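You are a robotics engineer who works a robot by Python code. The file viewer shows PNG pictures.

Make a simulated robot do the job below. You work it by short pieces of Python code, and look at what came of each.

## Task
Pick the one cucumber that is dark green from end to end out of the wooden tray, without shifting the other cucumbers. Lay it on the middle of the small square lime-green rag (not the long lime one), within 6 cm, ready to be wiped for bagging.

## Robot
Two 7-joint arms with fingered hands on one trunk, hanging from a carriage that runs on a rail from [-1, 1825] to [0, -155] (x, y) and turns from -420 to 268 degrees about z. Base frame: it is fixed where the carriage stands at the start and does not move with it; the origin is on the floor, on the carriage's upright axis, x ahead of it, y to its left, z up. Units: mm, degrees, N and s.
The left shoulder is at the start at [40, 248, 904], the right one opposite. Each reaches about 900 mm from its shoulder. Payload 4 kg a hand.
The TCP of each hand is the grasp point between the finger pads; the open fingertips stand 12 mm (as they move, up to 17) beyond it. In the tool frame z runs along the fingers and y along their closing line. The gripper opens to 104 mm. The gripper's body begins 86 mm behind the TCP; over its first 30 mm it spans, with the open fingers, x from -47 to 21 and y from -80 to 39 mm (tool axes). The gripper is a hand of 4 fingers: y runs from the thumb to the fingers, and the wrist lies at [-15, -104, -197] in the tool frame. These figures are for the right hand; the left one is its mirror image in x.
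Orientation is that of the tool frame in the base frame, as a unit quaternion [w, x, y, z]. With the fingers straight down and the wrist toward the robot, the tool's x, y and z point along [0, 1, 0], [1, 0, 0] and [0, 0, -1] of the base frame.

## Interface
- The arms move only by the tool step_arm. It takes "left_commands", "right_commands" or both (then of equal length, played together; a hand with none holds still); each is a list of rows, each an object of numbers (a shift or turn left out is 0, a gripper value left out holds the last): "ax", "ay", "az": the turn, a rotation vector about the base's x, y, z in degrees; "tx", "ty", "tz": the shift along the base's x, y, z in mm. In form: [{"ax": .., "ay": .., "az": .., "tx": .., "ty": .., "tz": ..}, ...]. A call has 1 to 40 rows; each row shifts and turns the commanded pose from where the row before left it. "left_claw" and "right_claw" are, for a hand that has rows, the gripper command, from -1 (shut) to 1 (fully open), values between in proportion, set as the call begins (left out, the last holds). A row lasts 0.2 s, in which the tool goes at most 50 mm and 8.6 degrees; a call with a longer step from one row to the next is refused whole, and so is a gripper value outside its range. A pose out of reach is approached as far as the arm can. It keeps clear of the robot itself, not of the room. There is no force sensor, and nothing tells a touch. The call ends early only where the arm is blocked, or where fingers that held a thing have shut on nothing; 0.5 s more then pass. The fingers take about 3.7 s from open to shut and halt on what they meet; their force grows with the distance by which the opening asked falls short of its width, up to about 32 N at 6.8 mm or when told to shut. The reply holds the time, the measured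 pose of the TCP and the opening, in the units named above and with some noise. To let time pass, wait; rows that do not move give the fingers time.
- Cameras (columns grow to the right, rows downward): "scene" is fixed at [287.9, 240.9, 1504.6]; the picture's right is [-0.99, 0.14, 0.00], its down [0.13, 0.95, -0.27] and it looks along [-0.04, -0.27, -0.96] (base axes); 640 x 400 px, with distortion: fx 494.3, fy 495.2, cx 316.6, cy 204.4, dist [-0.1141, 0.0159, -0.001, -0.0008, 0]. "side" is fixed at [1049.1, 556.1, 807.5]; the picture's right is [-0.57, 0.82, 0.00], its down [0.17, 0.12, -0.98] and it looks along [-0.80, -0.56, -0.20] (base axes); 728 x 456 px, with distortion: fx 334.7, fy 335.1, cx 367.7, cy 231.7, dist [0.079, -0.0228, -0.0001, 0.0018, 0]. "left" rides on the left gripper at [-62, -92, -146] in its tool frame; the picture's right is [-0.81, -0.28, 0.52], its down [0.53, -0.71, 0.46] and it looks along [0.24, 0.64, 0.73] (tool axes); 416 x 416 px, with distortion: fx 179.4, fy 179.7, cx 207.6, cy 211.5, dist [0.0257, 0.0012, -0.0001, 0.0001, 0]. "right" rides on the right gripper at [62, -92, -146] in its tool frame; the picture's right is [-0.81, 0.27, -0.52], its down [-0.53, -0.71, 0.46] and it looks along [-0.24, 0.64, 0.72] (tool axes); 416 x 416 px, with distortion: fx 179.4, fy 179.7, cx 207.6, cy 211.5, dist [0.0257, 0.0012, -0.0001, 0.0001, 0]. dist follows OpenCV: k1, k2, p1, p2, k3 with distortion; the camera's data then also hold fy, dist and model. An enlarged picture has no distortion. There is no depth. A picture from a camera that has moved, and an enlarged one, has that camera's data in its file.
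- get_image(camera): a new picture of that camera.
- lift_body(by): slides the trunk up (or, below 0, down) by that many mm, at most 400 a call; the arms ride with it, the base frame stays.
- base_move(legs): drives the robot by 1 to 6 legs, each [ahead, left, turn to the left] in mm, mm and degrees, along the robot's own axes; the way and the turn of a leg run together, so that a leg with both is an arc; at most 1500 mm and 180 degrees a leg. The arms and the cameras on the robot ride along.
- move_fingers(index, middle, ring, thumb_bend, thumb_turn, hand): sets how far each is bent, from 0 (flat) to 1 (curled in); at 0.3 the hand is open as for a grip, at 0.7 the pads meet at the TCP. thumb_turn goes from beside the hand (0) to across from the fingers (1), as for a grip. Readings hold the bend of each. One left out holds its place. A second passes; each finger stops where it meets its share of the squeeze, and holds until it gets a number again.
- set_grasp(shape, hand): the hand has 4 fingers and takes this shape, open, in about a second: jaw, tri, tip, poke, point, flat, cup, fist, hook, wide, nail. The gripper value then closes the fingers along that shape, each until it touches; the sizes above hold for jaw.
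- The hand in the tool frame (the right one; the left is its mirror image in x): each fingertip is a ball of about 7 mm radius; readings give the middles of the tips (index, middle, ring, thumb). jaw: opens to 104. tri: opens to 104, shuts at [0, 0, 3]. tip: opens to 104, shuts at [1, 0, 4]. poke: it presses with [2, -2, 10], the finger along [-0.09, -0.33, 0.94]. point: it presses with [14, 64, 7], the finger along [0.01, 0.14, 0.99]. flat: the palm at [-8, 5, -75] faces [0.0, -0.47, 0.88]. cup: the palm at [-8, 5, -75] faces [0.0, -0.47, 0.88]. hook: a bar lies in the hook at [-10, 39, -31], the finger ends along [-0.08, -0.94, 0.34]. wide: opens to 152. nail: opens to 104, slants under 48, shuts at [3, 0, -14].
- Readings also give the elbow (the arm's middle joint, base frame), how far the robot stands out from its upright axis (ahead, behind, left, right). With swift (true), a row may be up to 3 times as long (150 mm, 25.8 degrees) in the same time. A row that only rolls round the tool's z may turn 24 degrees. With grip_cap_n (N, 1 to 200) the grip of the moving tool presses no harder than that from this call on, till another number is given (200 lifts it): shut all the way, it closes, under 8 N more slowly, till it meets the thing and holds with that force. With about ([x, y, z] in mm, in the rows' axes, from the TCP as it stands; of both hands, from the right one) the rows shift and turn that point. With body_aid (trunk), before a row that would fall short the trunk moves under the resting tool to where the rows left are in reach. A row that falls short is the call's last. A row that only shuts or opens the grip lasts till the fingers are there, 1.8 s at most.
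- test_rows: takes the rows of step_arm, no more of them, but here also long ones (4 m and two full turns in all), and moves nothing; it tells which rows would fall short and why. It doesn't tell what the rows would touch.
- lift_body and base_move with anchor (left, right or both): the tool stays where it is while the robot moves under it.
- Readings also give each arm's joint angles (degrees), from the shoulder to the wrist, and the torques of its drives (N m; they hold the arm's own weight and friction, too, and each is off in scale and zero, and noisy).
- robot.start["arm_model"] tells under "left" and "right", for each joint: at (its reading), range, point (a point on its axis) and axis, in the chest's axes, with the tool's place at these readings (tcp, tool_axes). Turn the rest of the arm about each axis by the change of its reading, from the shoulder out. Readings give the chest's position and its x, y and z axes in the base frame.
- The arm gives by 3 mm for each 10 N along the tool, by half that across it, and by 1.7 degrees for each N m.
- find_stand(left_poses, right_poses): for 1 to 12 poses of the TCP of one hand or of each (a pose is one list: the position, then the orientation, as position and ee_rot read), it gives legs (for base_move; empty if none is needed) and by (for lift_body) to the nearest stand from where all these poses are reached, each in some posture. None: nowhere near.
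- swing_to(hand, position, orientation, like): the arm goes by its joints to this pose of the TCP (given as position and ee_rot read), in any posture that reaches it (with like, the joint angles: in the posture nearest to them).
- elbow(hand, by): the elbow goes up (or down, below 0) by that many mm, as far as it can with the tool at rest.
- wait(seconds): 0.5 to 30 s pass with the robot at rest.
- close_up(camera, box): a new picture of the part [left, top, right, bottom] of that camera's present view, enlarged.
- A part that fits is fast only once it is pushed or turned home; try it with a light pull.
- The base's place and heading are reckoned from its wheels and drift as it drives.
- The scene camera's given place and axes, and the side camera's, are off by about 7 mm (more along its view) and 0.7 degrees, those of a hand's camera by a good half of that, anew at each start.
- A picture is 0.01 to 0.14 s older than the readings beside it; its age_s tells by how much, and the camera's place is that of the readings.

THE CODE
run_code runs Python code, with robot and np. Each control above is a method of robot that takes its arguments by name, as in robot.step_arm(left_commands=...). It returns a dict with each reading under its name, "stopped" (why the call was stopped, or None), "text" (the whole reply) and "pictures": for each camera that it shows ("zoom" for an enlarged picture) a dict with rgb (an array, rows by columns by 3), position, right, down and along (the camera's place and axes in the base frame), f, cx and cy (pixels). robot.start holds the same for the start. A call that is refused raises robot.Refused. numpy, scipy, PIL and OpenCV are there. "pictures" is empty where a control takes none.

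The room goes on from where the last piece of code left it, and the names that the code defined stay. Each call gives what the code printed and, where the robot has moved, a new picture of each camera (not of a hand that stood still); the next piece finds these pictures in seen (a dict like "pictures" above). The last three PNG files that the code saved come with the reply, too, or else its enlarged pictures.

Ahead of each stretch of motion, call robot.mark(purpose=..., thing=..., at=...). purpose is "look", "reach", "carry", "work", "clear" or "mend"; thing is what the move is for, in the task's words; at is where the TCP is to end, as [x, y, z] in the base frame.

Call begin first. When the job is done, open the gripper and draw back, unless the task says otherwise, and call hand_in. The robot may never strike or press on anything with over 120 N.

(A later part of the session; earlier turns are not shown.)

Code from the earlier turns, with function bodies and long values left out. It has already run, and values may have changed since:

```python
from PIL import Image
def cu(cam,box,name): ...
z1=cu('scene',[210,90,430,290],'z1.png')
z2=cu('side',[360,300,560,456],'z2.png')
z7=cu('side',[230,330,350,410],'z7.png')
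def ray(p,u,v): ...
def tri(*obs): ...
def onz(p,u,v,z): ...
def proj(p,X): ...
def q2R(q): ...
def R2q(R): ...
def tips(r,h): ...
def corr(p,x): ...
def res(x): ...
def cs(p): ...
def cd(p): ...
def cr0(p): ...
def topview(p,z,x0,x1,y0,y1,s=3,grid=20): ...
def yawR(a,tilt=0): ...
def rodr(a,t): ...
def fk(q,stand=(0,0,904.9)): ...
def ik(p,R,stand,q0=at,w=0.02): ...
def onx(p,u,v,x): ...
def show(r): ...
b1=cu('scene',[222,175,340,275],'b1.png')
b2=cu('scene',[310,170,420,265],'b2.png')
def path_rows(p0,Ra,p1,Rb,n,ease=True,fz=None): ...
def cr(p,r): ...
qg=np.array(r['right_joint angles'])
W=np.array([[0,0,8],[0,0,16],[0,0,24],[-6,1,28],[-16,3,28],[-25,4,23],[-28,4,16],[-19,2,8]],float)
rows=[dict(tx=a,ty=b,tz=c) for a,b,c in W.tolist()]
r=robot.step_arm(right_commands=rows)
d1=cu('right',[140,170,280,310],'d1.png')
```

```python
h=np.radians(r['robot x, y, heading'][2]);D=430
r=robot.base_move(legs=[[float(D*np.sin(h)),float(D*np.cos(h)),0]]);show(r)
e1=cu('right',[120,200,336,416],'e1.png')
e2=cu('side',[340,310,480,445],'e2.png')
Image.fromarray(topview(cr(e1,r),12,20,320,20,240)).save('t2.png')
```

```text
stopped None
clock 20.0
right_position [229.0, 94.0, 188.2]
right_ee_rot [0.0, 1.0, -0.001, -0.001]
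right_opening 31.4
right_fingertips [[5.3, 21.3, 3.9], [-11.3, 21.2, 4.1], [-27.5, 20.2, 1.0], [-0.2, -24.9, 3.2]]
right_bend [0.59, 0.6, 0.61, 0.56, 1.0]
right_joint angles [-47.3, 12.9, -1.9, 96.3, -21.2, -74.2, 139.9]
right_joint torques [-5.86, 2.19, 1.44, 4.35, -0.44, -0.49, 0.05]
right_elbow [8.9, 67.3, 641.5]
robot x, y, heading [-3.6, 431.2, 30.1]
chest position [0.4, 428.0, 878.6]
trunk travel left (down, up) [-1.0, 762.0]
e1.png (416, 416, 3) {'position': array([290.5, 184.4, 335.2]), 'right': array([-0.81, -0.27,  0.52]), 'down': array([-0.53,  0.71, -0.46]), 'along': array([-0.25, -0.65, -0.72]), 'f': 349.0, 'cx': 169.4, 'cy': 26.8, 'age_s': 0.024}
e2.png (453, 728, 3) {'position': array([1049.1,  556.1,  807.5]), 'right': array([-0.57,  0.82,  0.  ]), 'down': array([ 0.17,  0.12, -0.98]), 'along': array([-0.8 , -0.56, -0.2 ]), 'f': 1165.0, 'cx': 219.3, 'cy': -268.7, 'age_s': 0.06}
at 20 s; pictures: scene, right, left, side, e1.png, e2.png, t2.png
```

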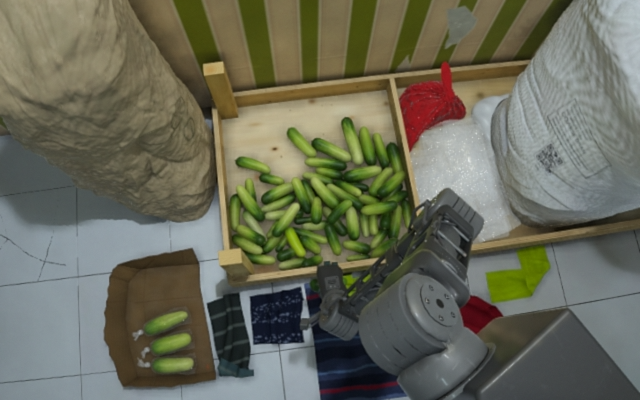

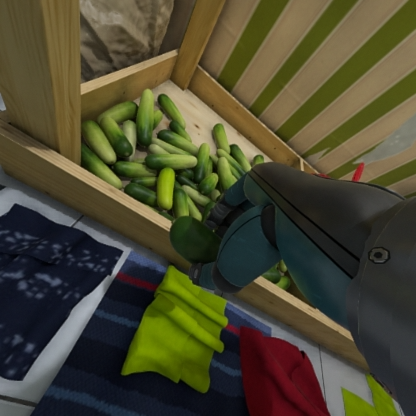

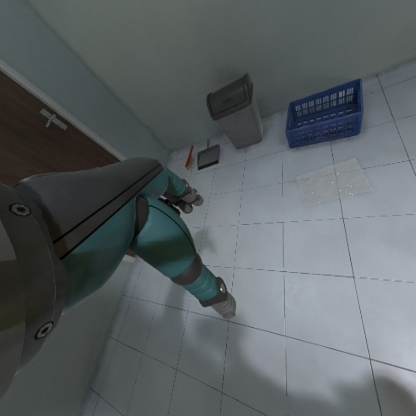

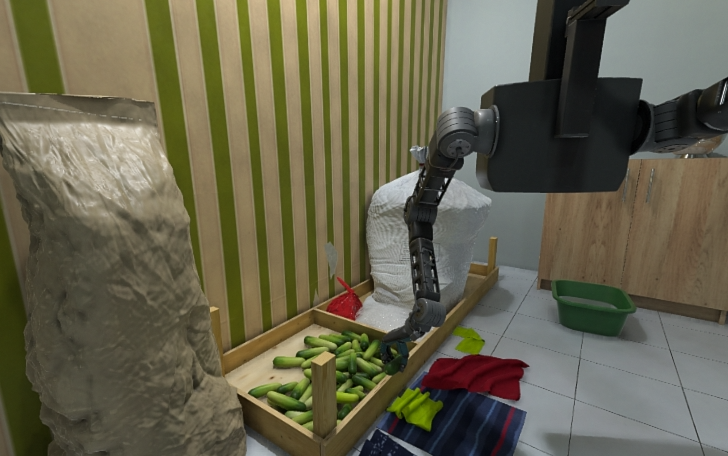

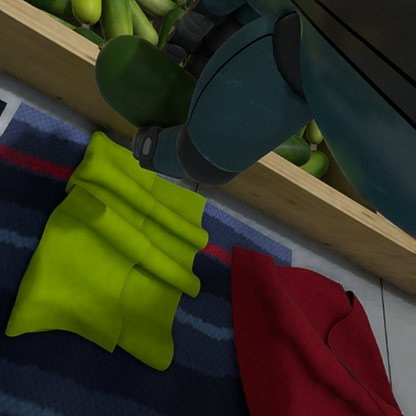

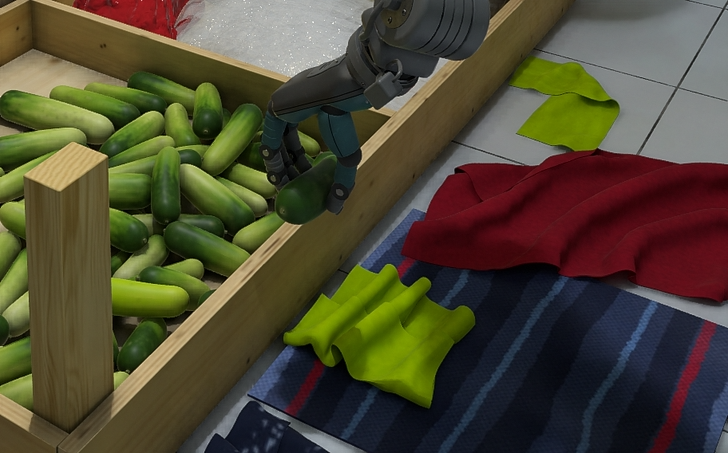

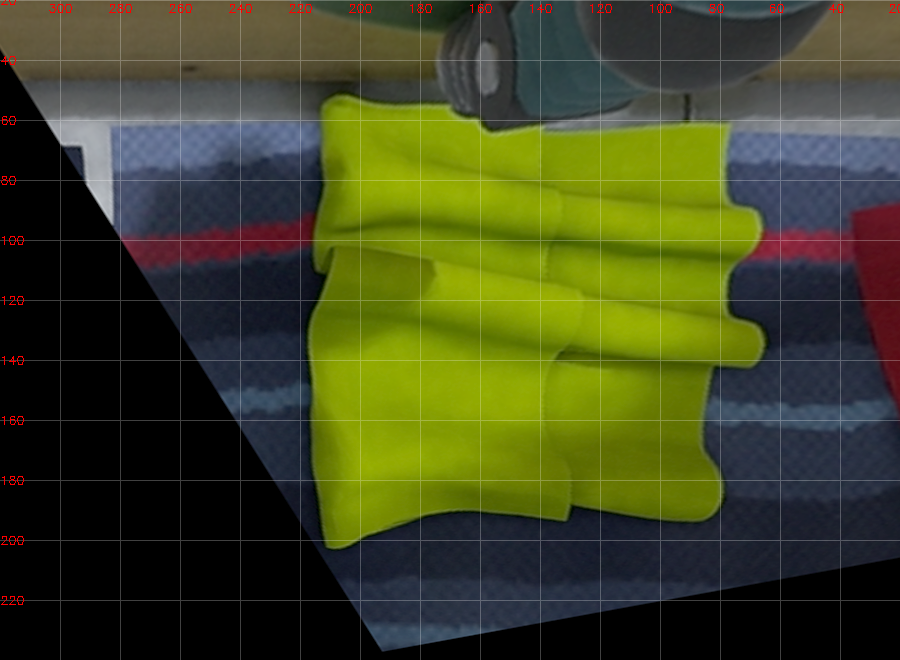

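```python
rows=path_rows(r['right_position'],q2R(r['right_ee_rot']),[152,111,44],yawR(-94),9,fz=lambda s:s)
# finish the sideways part early, so that the last stretch is straight down
s=np.linspace(0,1,10);sh=np.clip(s/0.75,0,1);sh=3*sh**2-2*sh**3;sz=3*s**2-2*s**3
d=np.array([152,111,44])-np.array(r['right_position'])
for row,a,b in zip(rows,np.diff(sh),np.diff(sz)): row.update(tx=float(d[0]*a),ty=float(d[1]*a),tz=float(d[2]*b))
t=robot.test_rows(right_commands=rows+[{'tz':-10}]*2)['text'];print(t)
if t.startswith('every row'):
    r=robot.step_arm(right_commands=rows);show(r)
    e1=cu('right',[120,170,290,340],'e1.png')
    e2=cu('side',[372,375,452,430],'e2.png')
```

```text
every row is in reach
right fingertips at the last pose, as now bent (base frame): [[156.0, 90.0, 21.0], [140.0, 91.0, 21.0], [124.0, 94.0, 25.0], [154.0, 137.0, 22.0]]
stopped None
clock 22.2
right_position [151.3, 114.2, 45.3]
right_ee_rot [-0.001, 0.999, -0.034, 0.0]
right_opening 31.4
right_fingertips [[5.3, 21.3, 3.9], [-11.3, 21.2, 4.1], [-27.5, 20.2, 1.0], [-0.2, -24.9, 3.2]]
right_bend [0.59, 0.6, 0.61, 0.56, 1.0]
right_joint angles [-28.1, 5.9, -10.6, 51.2, -30.6, -54.9, 161.0]
right_joint torques [-5.1, 1.43, 0.27, 1.53, -0.15, -0.76, 0.02]
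right_elbow [61.4, 146.3, 580.7]
robot x, y, heading [-3.6, 431.3, 30.1]
chest position [-1.0, 428.8, 879.4]
trunk travel left (down, up) [-1.0, 762.0]
e1.png (416, 416, 3) {'position': array([218.5, 200.3, 191.5]), 'right': array([-0.83, -0.22,  0.52]), 'down': array([-0.48,  0.75, -0.45]), 'along': array([-0.29, -0.63, -0.73]), 'f': 442.2, 'cx': 214.2, 'cy': 102.9, 'age_s': 0.026}
e2.png (453, 728, 3) {'position': array([1049.1,  556.1,  807.5]), 'right': array([-0.57,  0.82,  0.  ]), 'down': array([ 0.17,  0.12, -0.98]), 'along': array([-0.8 , -0.56, -0.2 ]), 'f': 2866.3, 'cx': -7.1, 'cy': -1203.8, 'age_s': 0.096}
at 22 s; pictures: scene, right, side, e1.png, e2.png
```

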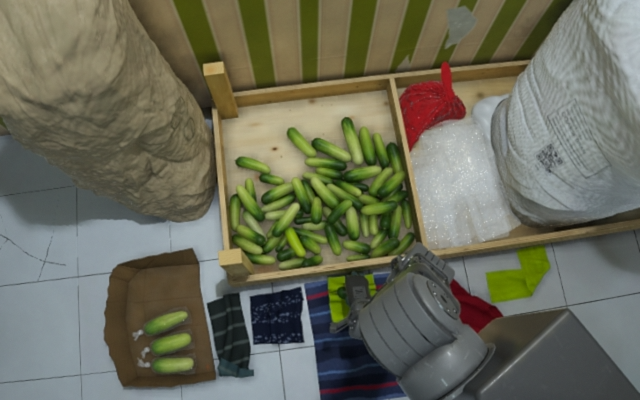

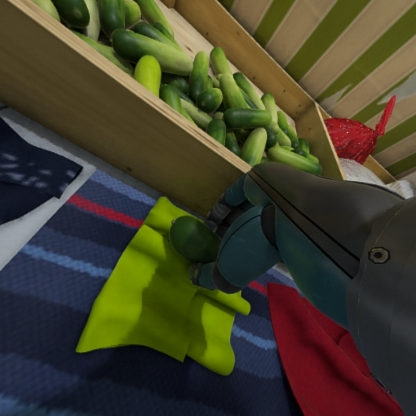

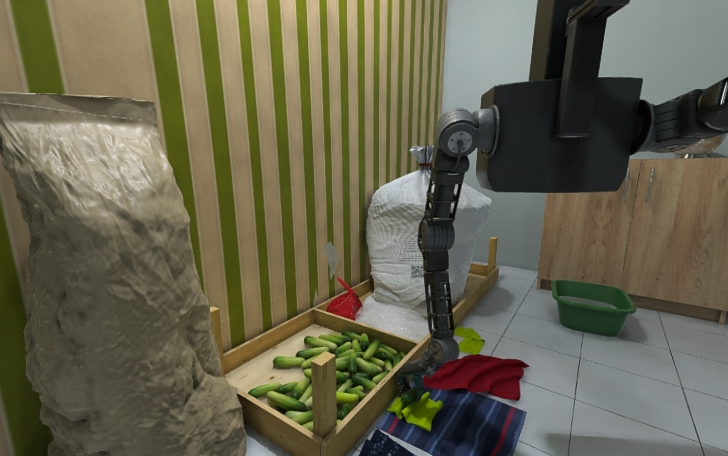

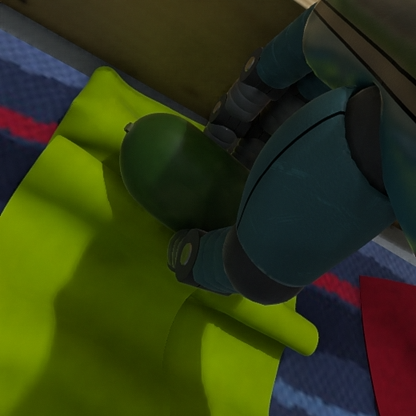

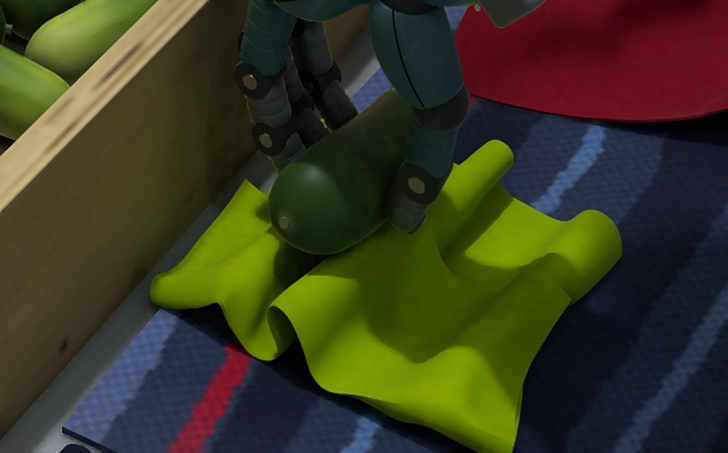

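```python
def probe(name):
    p=robot.close_up(camera='right',box=[155,205,235,285])['pictures']['zoom']
    return np.asarray(p['rgb']).astype(np.uint8)
ims=[probe('a')]
r=robot.step_arm(right_commands=[{'tz':-4,'ty':-0.5},{'tz':-3,'ty':-0.5}]);show(r)
ims.append(probe('b'))
Image.fromarray((255*(np.hstack(ims)/255.)**0.6).astype(np.uint8)).save('pr.png')
e3=cu('side',[372,375,452,430],'e3.png')
```

```text
stopped None
clock 23.4
right_position [151.5, 110.7, 39.1]
right_ee_rot [-0.001, 0.999, -0.034, 0.0]
right_opening 31.4
right_fingertips [[5.3, 21.3, 3.9], [-11.3, 21.2, 4.1], [-27.5, 20.2, 1.0], [-0.2, -24.9, 3.2]]
right_bend [0.59, 0.6, 0.61, 0.56, 1.0]
right_joint angles [-26.3, 5.7, -10.7, 47.7, -31.0, -53.4, 161.8]
right_joint torques [-4.86, 0.99, 0.15, 1.38, -0.23, -0.72, 0.04]
right_elbow [71.9, 153.9, 574.4]
robot x, y, heading [-3.6, 431.3, 30.1]
chest position [-1.0, 428.8, 879.4]
trunk travel left (down, up) [-1.0, 762.0]
e3.png (453, 728, 3) {'position': array([1049.1,  556.1,  807.5]), 'right': array([-0.57,  0.82,  0.  ]), 'down': array([ 0.17,  0.12, -0.98]), 'along': array([-0.8 , -0.56, -0.2 ]), 'f': 2866.3, 'cx': -7.1, 'cy': -1203.8, 'age_s': 0.079}
at 23 s; pictures: scene, right, side, pr.png, e3.png
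```

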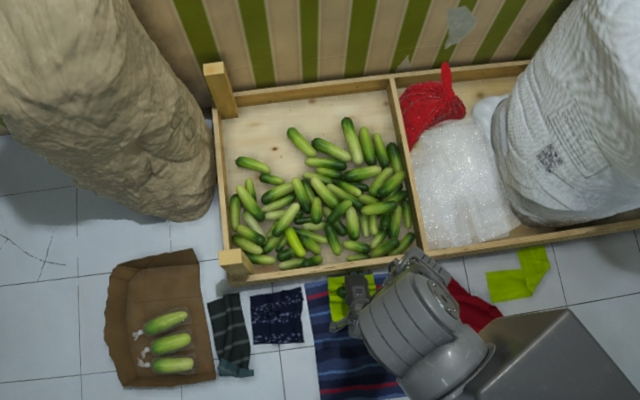

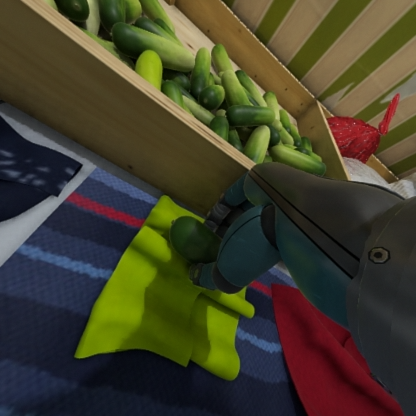

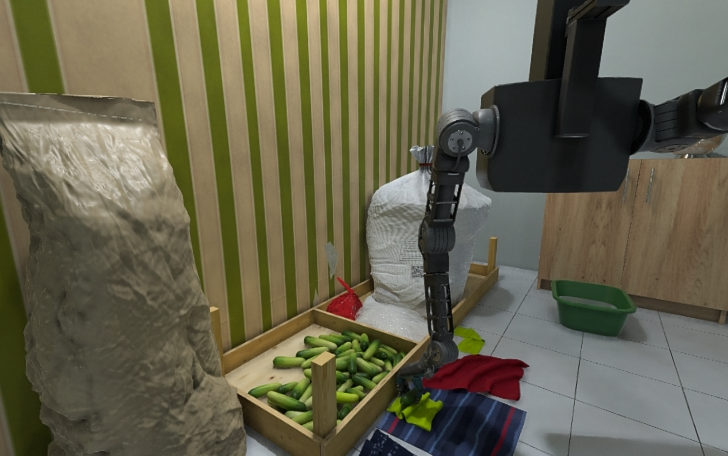

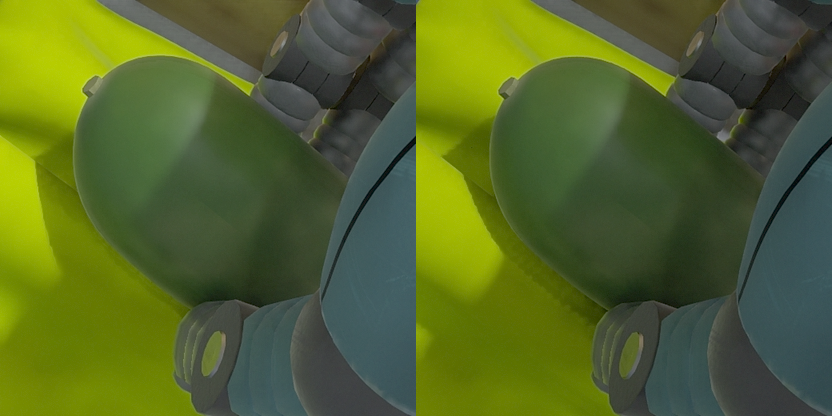

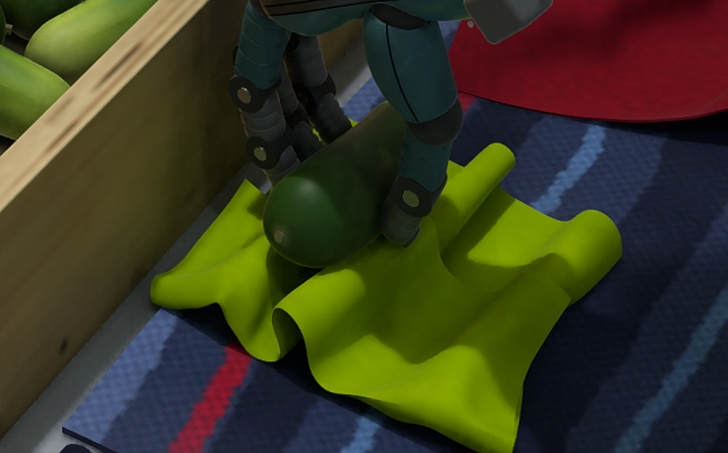

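```python
r=robot.step_arm(right_commands=[{'tz':-4},{'tz':-4},{'tz':-2}]);show(r)
ims.append(probe('b'))
Image.fromarray((255*(np.hstack(ims[-2:])/255.)**0.6).astype(np.uint8)).save('pr.png')
e3=cu('side',[372,375,452,430],'e3.png')
```

```text
stopped None
clock 24.3
right_position [152.4, 110.1, 29.2]
right_ee_rot [0.0, 0.999, -0.034, 0.0]
right_opening 31.3
right_fingertips [[5.3, 21.3, 3.9], [-11.3, 21.2, 4.1], [-27.5, 19.9, 0.0], [-0.2, -24.9, 3.2]]
right_bend [0.59, 0.6, 0.6, 0.56, 1.0]
right_joint angles [-23.2, 5.2, -11.0, 41.8, -32.1, -51.1, 163.6]
right_joint torques [-3.82, 0.8, -0.11, 1.12, -0.23, -0.67, 0.08]
right_elbow [81.9, 162.5, 567.9]
robot x, y, heading [-3.6, 431.3, 30.1]
chest position [-1.0, 428.7, 879.4]
trunk travel left (down, up) [-1.0, 762.0]
e3.png (453, 728, 3) {'position': array([1049.1,  556.1,  807.5]), 'right': array([-0.57,  0.82,  0.  ]), 'down': array([ 0.17,  0.12, -0.98]), 'along': array([-0.8 , -0.56, -0.2 ]), 'f': 2866.3, 'cx': -7.1, 'cy': -1203.8, 'age_s': 0.045}
at 24 s; pictures: scene, right, side, pr.png, e3.png
```

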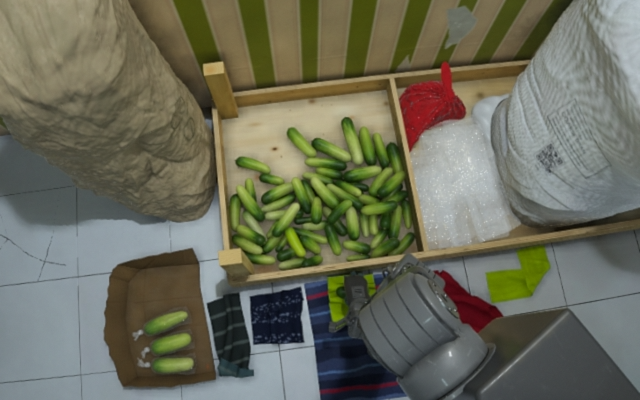

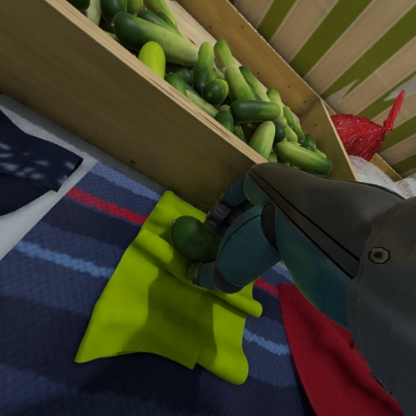

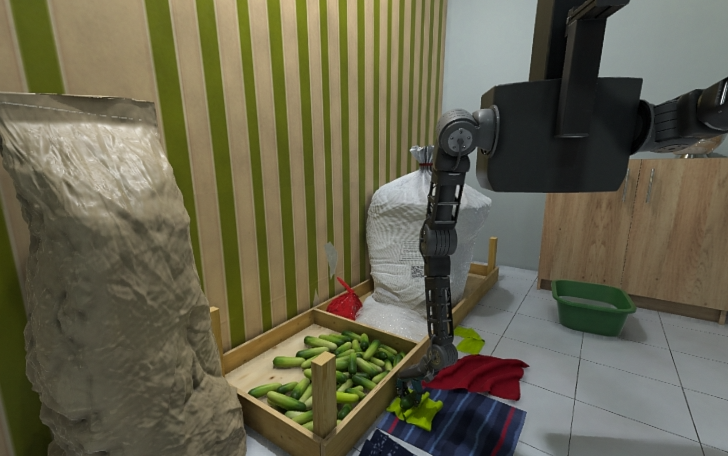

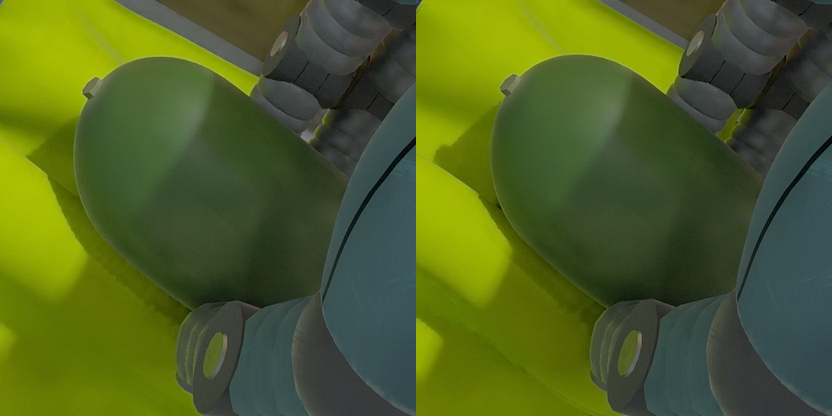

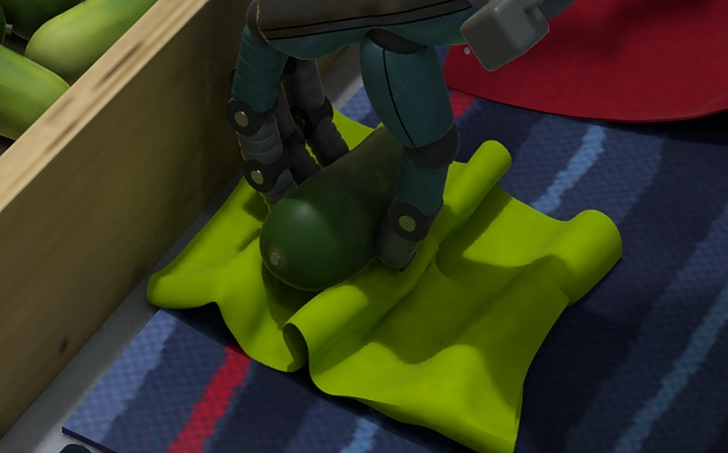

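```python
robot.mark(purpose='clear',thing='dark green cucumber',at=[192,125,200])
r=robot.step_arm(right_commands=[{'tz':0}],right_claw=0.05);show(r)
e3=cu('side',[372,375,452,430],'e3.png')
if r['stopped'] is None and r['right_opening']>48:
    W=np.array([[0,0,8],[0,0,16],[0,0,24],[3,1,30],[9,4,32],[12,4,28],[10,4,22],[6,2,11]],float)
    r=robot.step_arm(right_commands=[dict(tx=a,ty=b,tz=c) for a,b,c in W.tolist()]);show(r)
    e4=cu('side',[372,375,452,430],'e4.png')
    e5=cu('right',[80,220,276,416],'e5.png')
```

```text
stopped None
clock 25.3
right_position [152.2, 110.6, 29.4]
right_ee_rot [0.0, 0.999, -0.034, 0.0]
right_opening 53.6
right_fingertips [[5.7, 35.1, 3.3], [-11.5, 33.9, 3.9], [-27.6, 34.8, -0.2], [0.9, -34.7, 2.9]]
right_bend [0.49, 0.49, 0.49, 0.5, 1.0]
right_joint angles [-23.3, 5.2, -10.9, 42.0, -32.0, -51.1, 163.5]
right_joint torques [-3.75, 1.49, 0.18, 0.47, -0.21, -0.73, 0.06]
right_elbow [85.0, 161.4, 569.3]
robot x, y, heading [-3.6, 431.3, 30.1]
chest position [-1.0, 428.9, 879.4]
trunk travel left (down, up) [-1.0, 762.0]
e3.png (453, 728, 3) {'position': array([1049.1,  556.1,  807.5]), 'right': array([-0.57,  0.82,  0.  ]), 'down': array([ 0.17,  0.12, -0.98]), 'along': array([-0.8 , -0.56, -0.2 ]), 'f': 2866.3, 'cx': -7.1, 'cy': -1203.8, 'age_s': 0.041}
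stopped None
clock 27.6
right_position [193.1, 126.3, 200.3]
right_ee_rot [0.0, 0.999, -0.034, -0.001]
right_opening 54.5
right_fingertips [[5.7, 35.1, 3.3], [-10.8, 35.4, 3.5], [-27.6, 34.8, -0.2], [0.9, -34.7, 2.9]]
right_bend [0.49, 0.49, 0.49, 0.5, 1.0]
right_joint angles [-49.3, 11.5, -6.6, 99.8, -22.6, -78.8, 146.5]
right_joint torques [-5.86, 1.46, 0.45, 4.17, -0.47, -0.43, 0.11]
right_elbow [-3.0, 73.4, 650.8]
robot x, y, heading [-3.6, 431.3, 30.1]
chest position [-0.9, 428.6, 879.0]
trunk travel left (down, up) [-1.0, 762.0]
e4.png (453, 728, 3) {'position': array([1049.1,  556.1,  807.5]), 'right': array([-0.57,  0.82,  0.  ]), 'down': array([ 0.17,  0.12, -0.98]), 'along': array([-0.8 , -0.56, -0.2 ]), 'f': 2866.3, 'cx': -7.1, 'cy': -1203.8, 'age_s': 0.076}
e5.png (416, 416, 3) {'position': array([261.3, 213.4, 346.2]), 'right': array([-0.83, -0.22,  0.52]), 'down': array([-0.48,  0.75, -0.45]), 'along': array([-0.29, -0.63, -0.73]), 'f': 384.6, 'cx': 269.9, 'cy': -12.8, 'age_s': 0.04}
at 28 s; pictures: scene, right, side, e3.png, e4.png, e5.png
```

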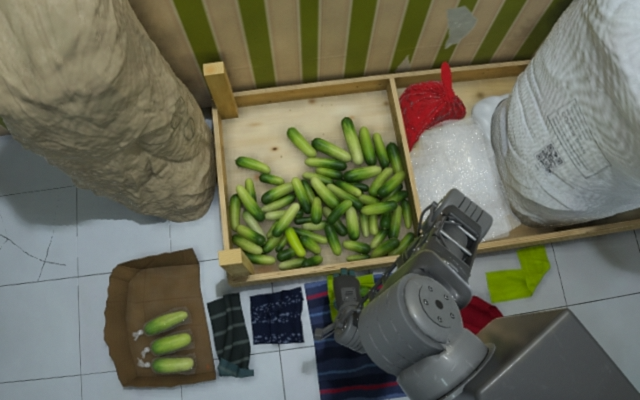

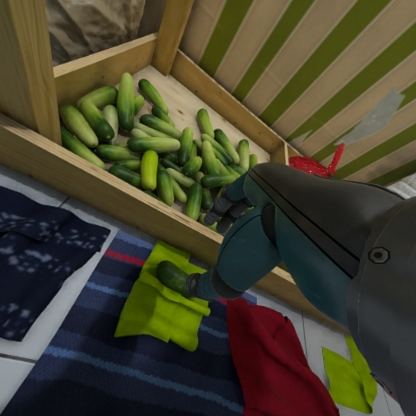

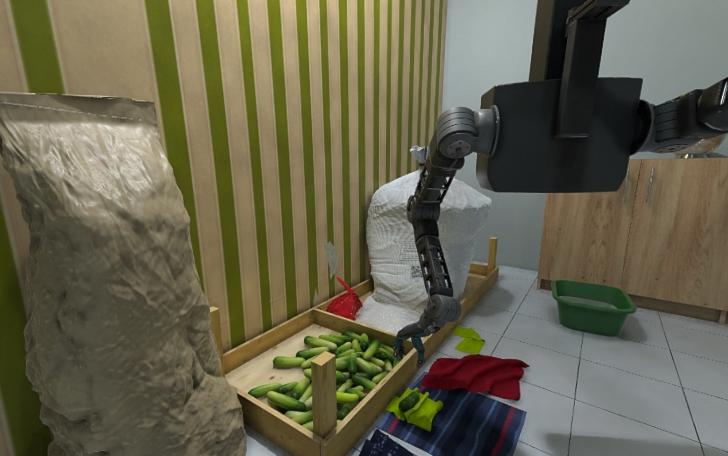

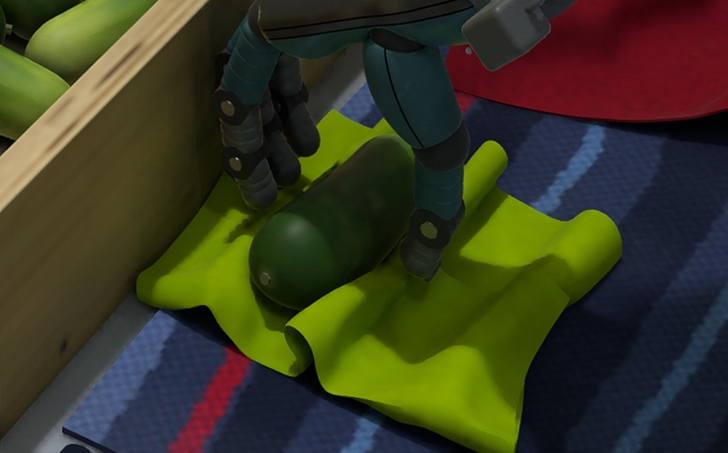

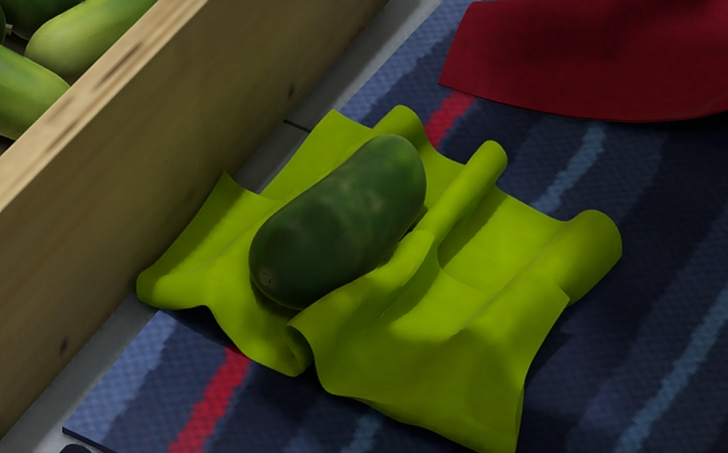

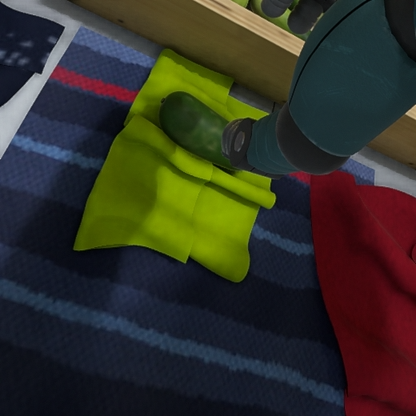

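```python
robot.mark(purpose='clear',thing='dark green cucumber',at=[263,126,260])
Rc=q2R(r['right_ee_rot'])
r=robot.step_arm(right_commands=path_rows(r['right_position'],Rc,[263,126,260],Rc,7),right_claw=1);show(r)
f1=cu('scene',[210,90,430,290],'f1.png')
f2=cu('side',[372,375,452,430],'f2.png')
cc=onz(cd(f2),338,222,25)
cor=np.array([onz(cd(f2),u,v,8) for u,v in [(137,290),(333,110),(620,252),(513,458)]])
print('cucumber',cc,'rag corners',cor,'middle',cor.mean(0),'offset',np.linalg.norm((cc-cor.mean(0))[:2]))
Image.fromarray(np.vstack([np.asarray(z1['rgb']),np.asarray(f1['rgb'])]).astype(np.uint8)).save('f1.png')
```

```text
stopped None
clock 29.4
right_position [260.6, 126.0, 258.4]
right_ee_rot [-0.001, 0.999, -0.034, 0.0]
right_opening 98.0
right_fingertips [[6.4, 56.8, 3.0], [-11.1, 57.9, 3.5], [-28.4, 58.9, -0.5], [0.3, -59.0, 2.2]]
right_bend [0.31, 0.3, 0.3, 0.33, 0.98]
right_joint angles [-48.3, 14.9, -1.3, 111.0, -16.8, -88.4, 138.4]
right_joint torques [-4.63, 2.39, 1.29, 4.99, -0.49, -0.41, 0.1]
right_elbow [15.3, 55.0, 649.6]
robot x, y, heading [-3.6, 431.3, 30.1]
chest position [-0.7, 428.6, 879.6]
trunk travel left (down, up) [-1.0, 762.0]
f1.png (397, 640, 3) {'position': array([ 287.9,  240.9, 1504.6]), 'right': array([-0.99,  0.14,  0.  ]), 'down': array([ 0.13,  0.95, -0.27]), 'along': array([-0.04, -0.27, -0.96]), 'f': 971.6, 'cx': 312.9, 'cy': 226.9, 'age_s': 0.09}
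f2.png (453, 728, 3) {'position': array([1049.1,  556.1,  807.5]), 'right': array([-0.57,  0.82,  0.  ]), 'down': array([ 0.17,  0.12, -0.98]), 'along': array([-0.8 , -0.56, -0.2 ]), 'f': 2866.3, 'cx': -7.1, 'cy': -1203.8, 'age_s': 0.095}
cucumber [154.9 109.7  25. ] rag corners [[213.7  52.9   8. ]
 [ 75.2  66.    8. ]
 [ 88.  200.9   8. ]
 [209.8 209.9   8. ]] middle [146.68 132.43   8.  ] offset 24.167669519422024
at 30 s; pictures: scene, right, side, f2.png, f1.png
```

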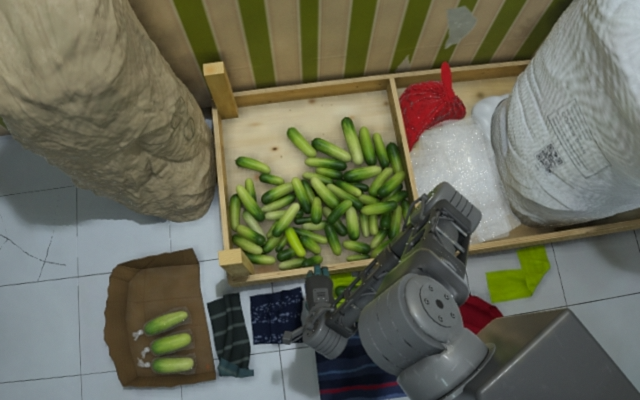

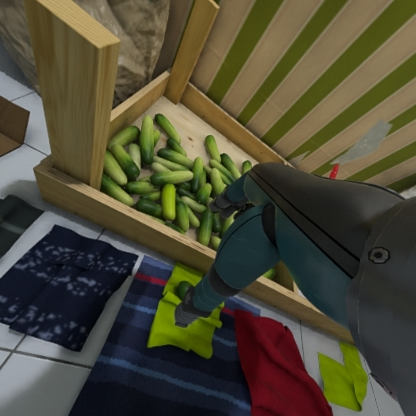

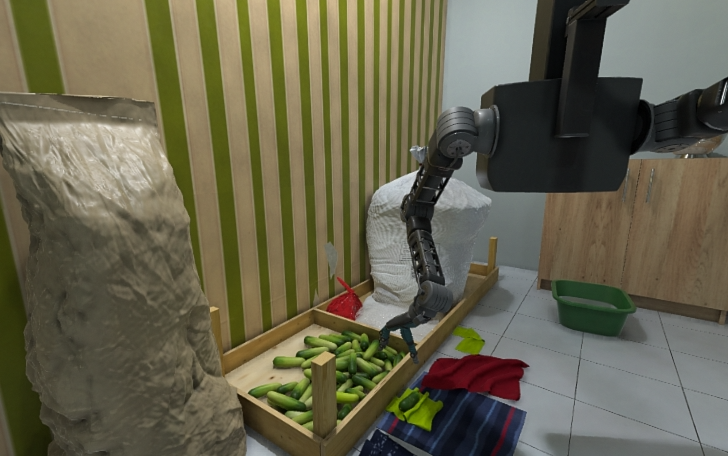

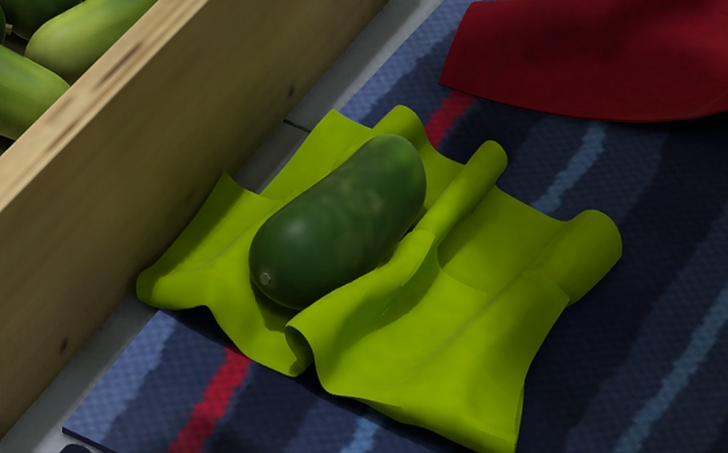

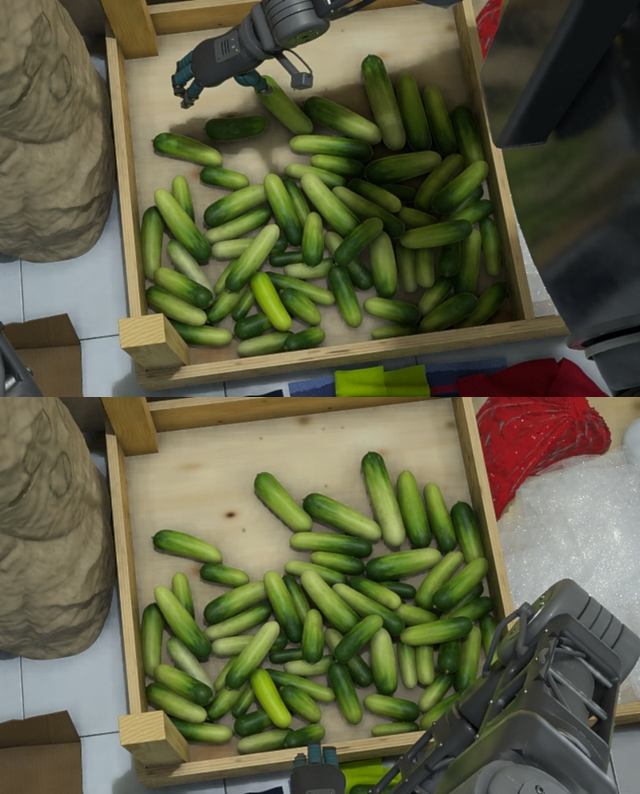

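Request:
hand_in()

```text
Handed in.
```

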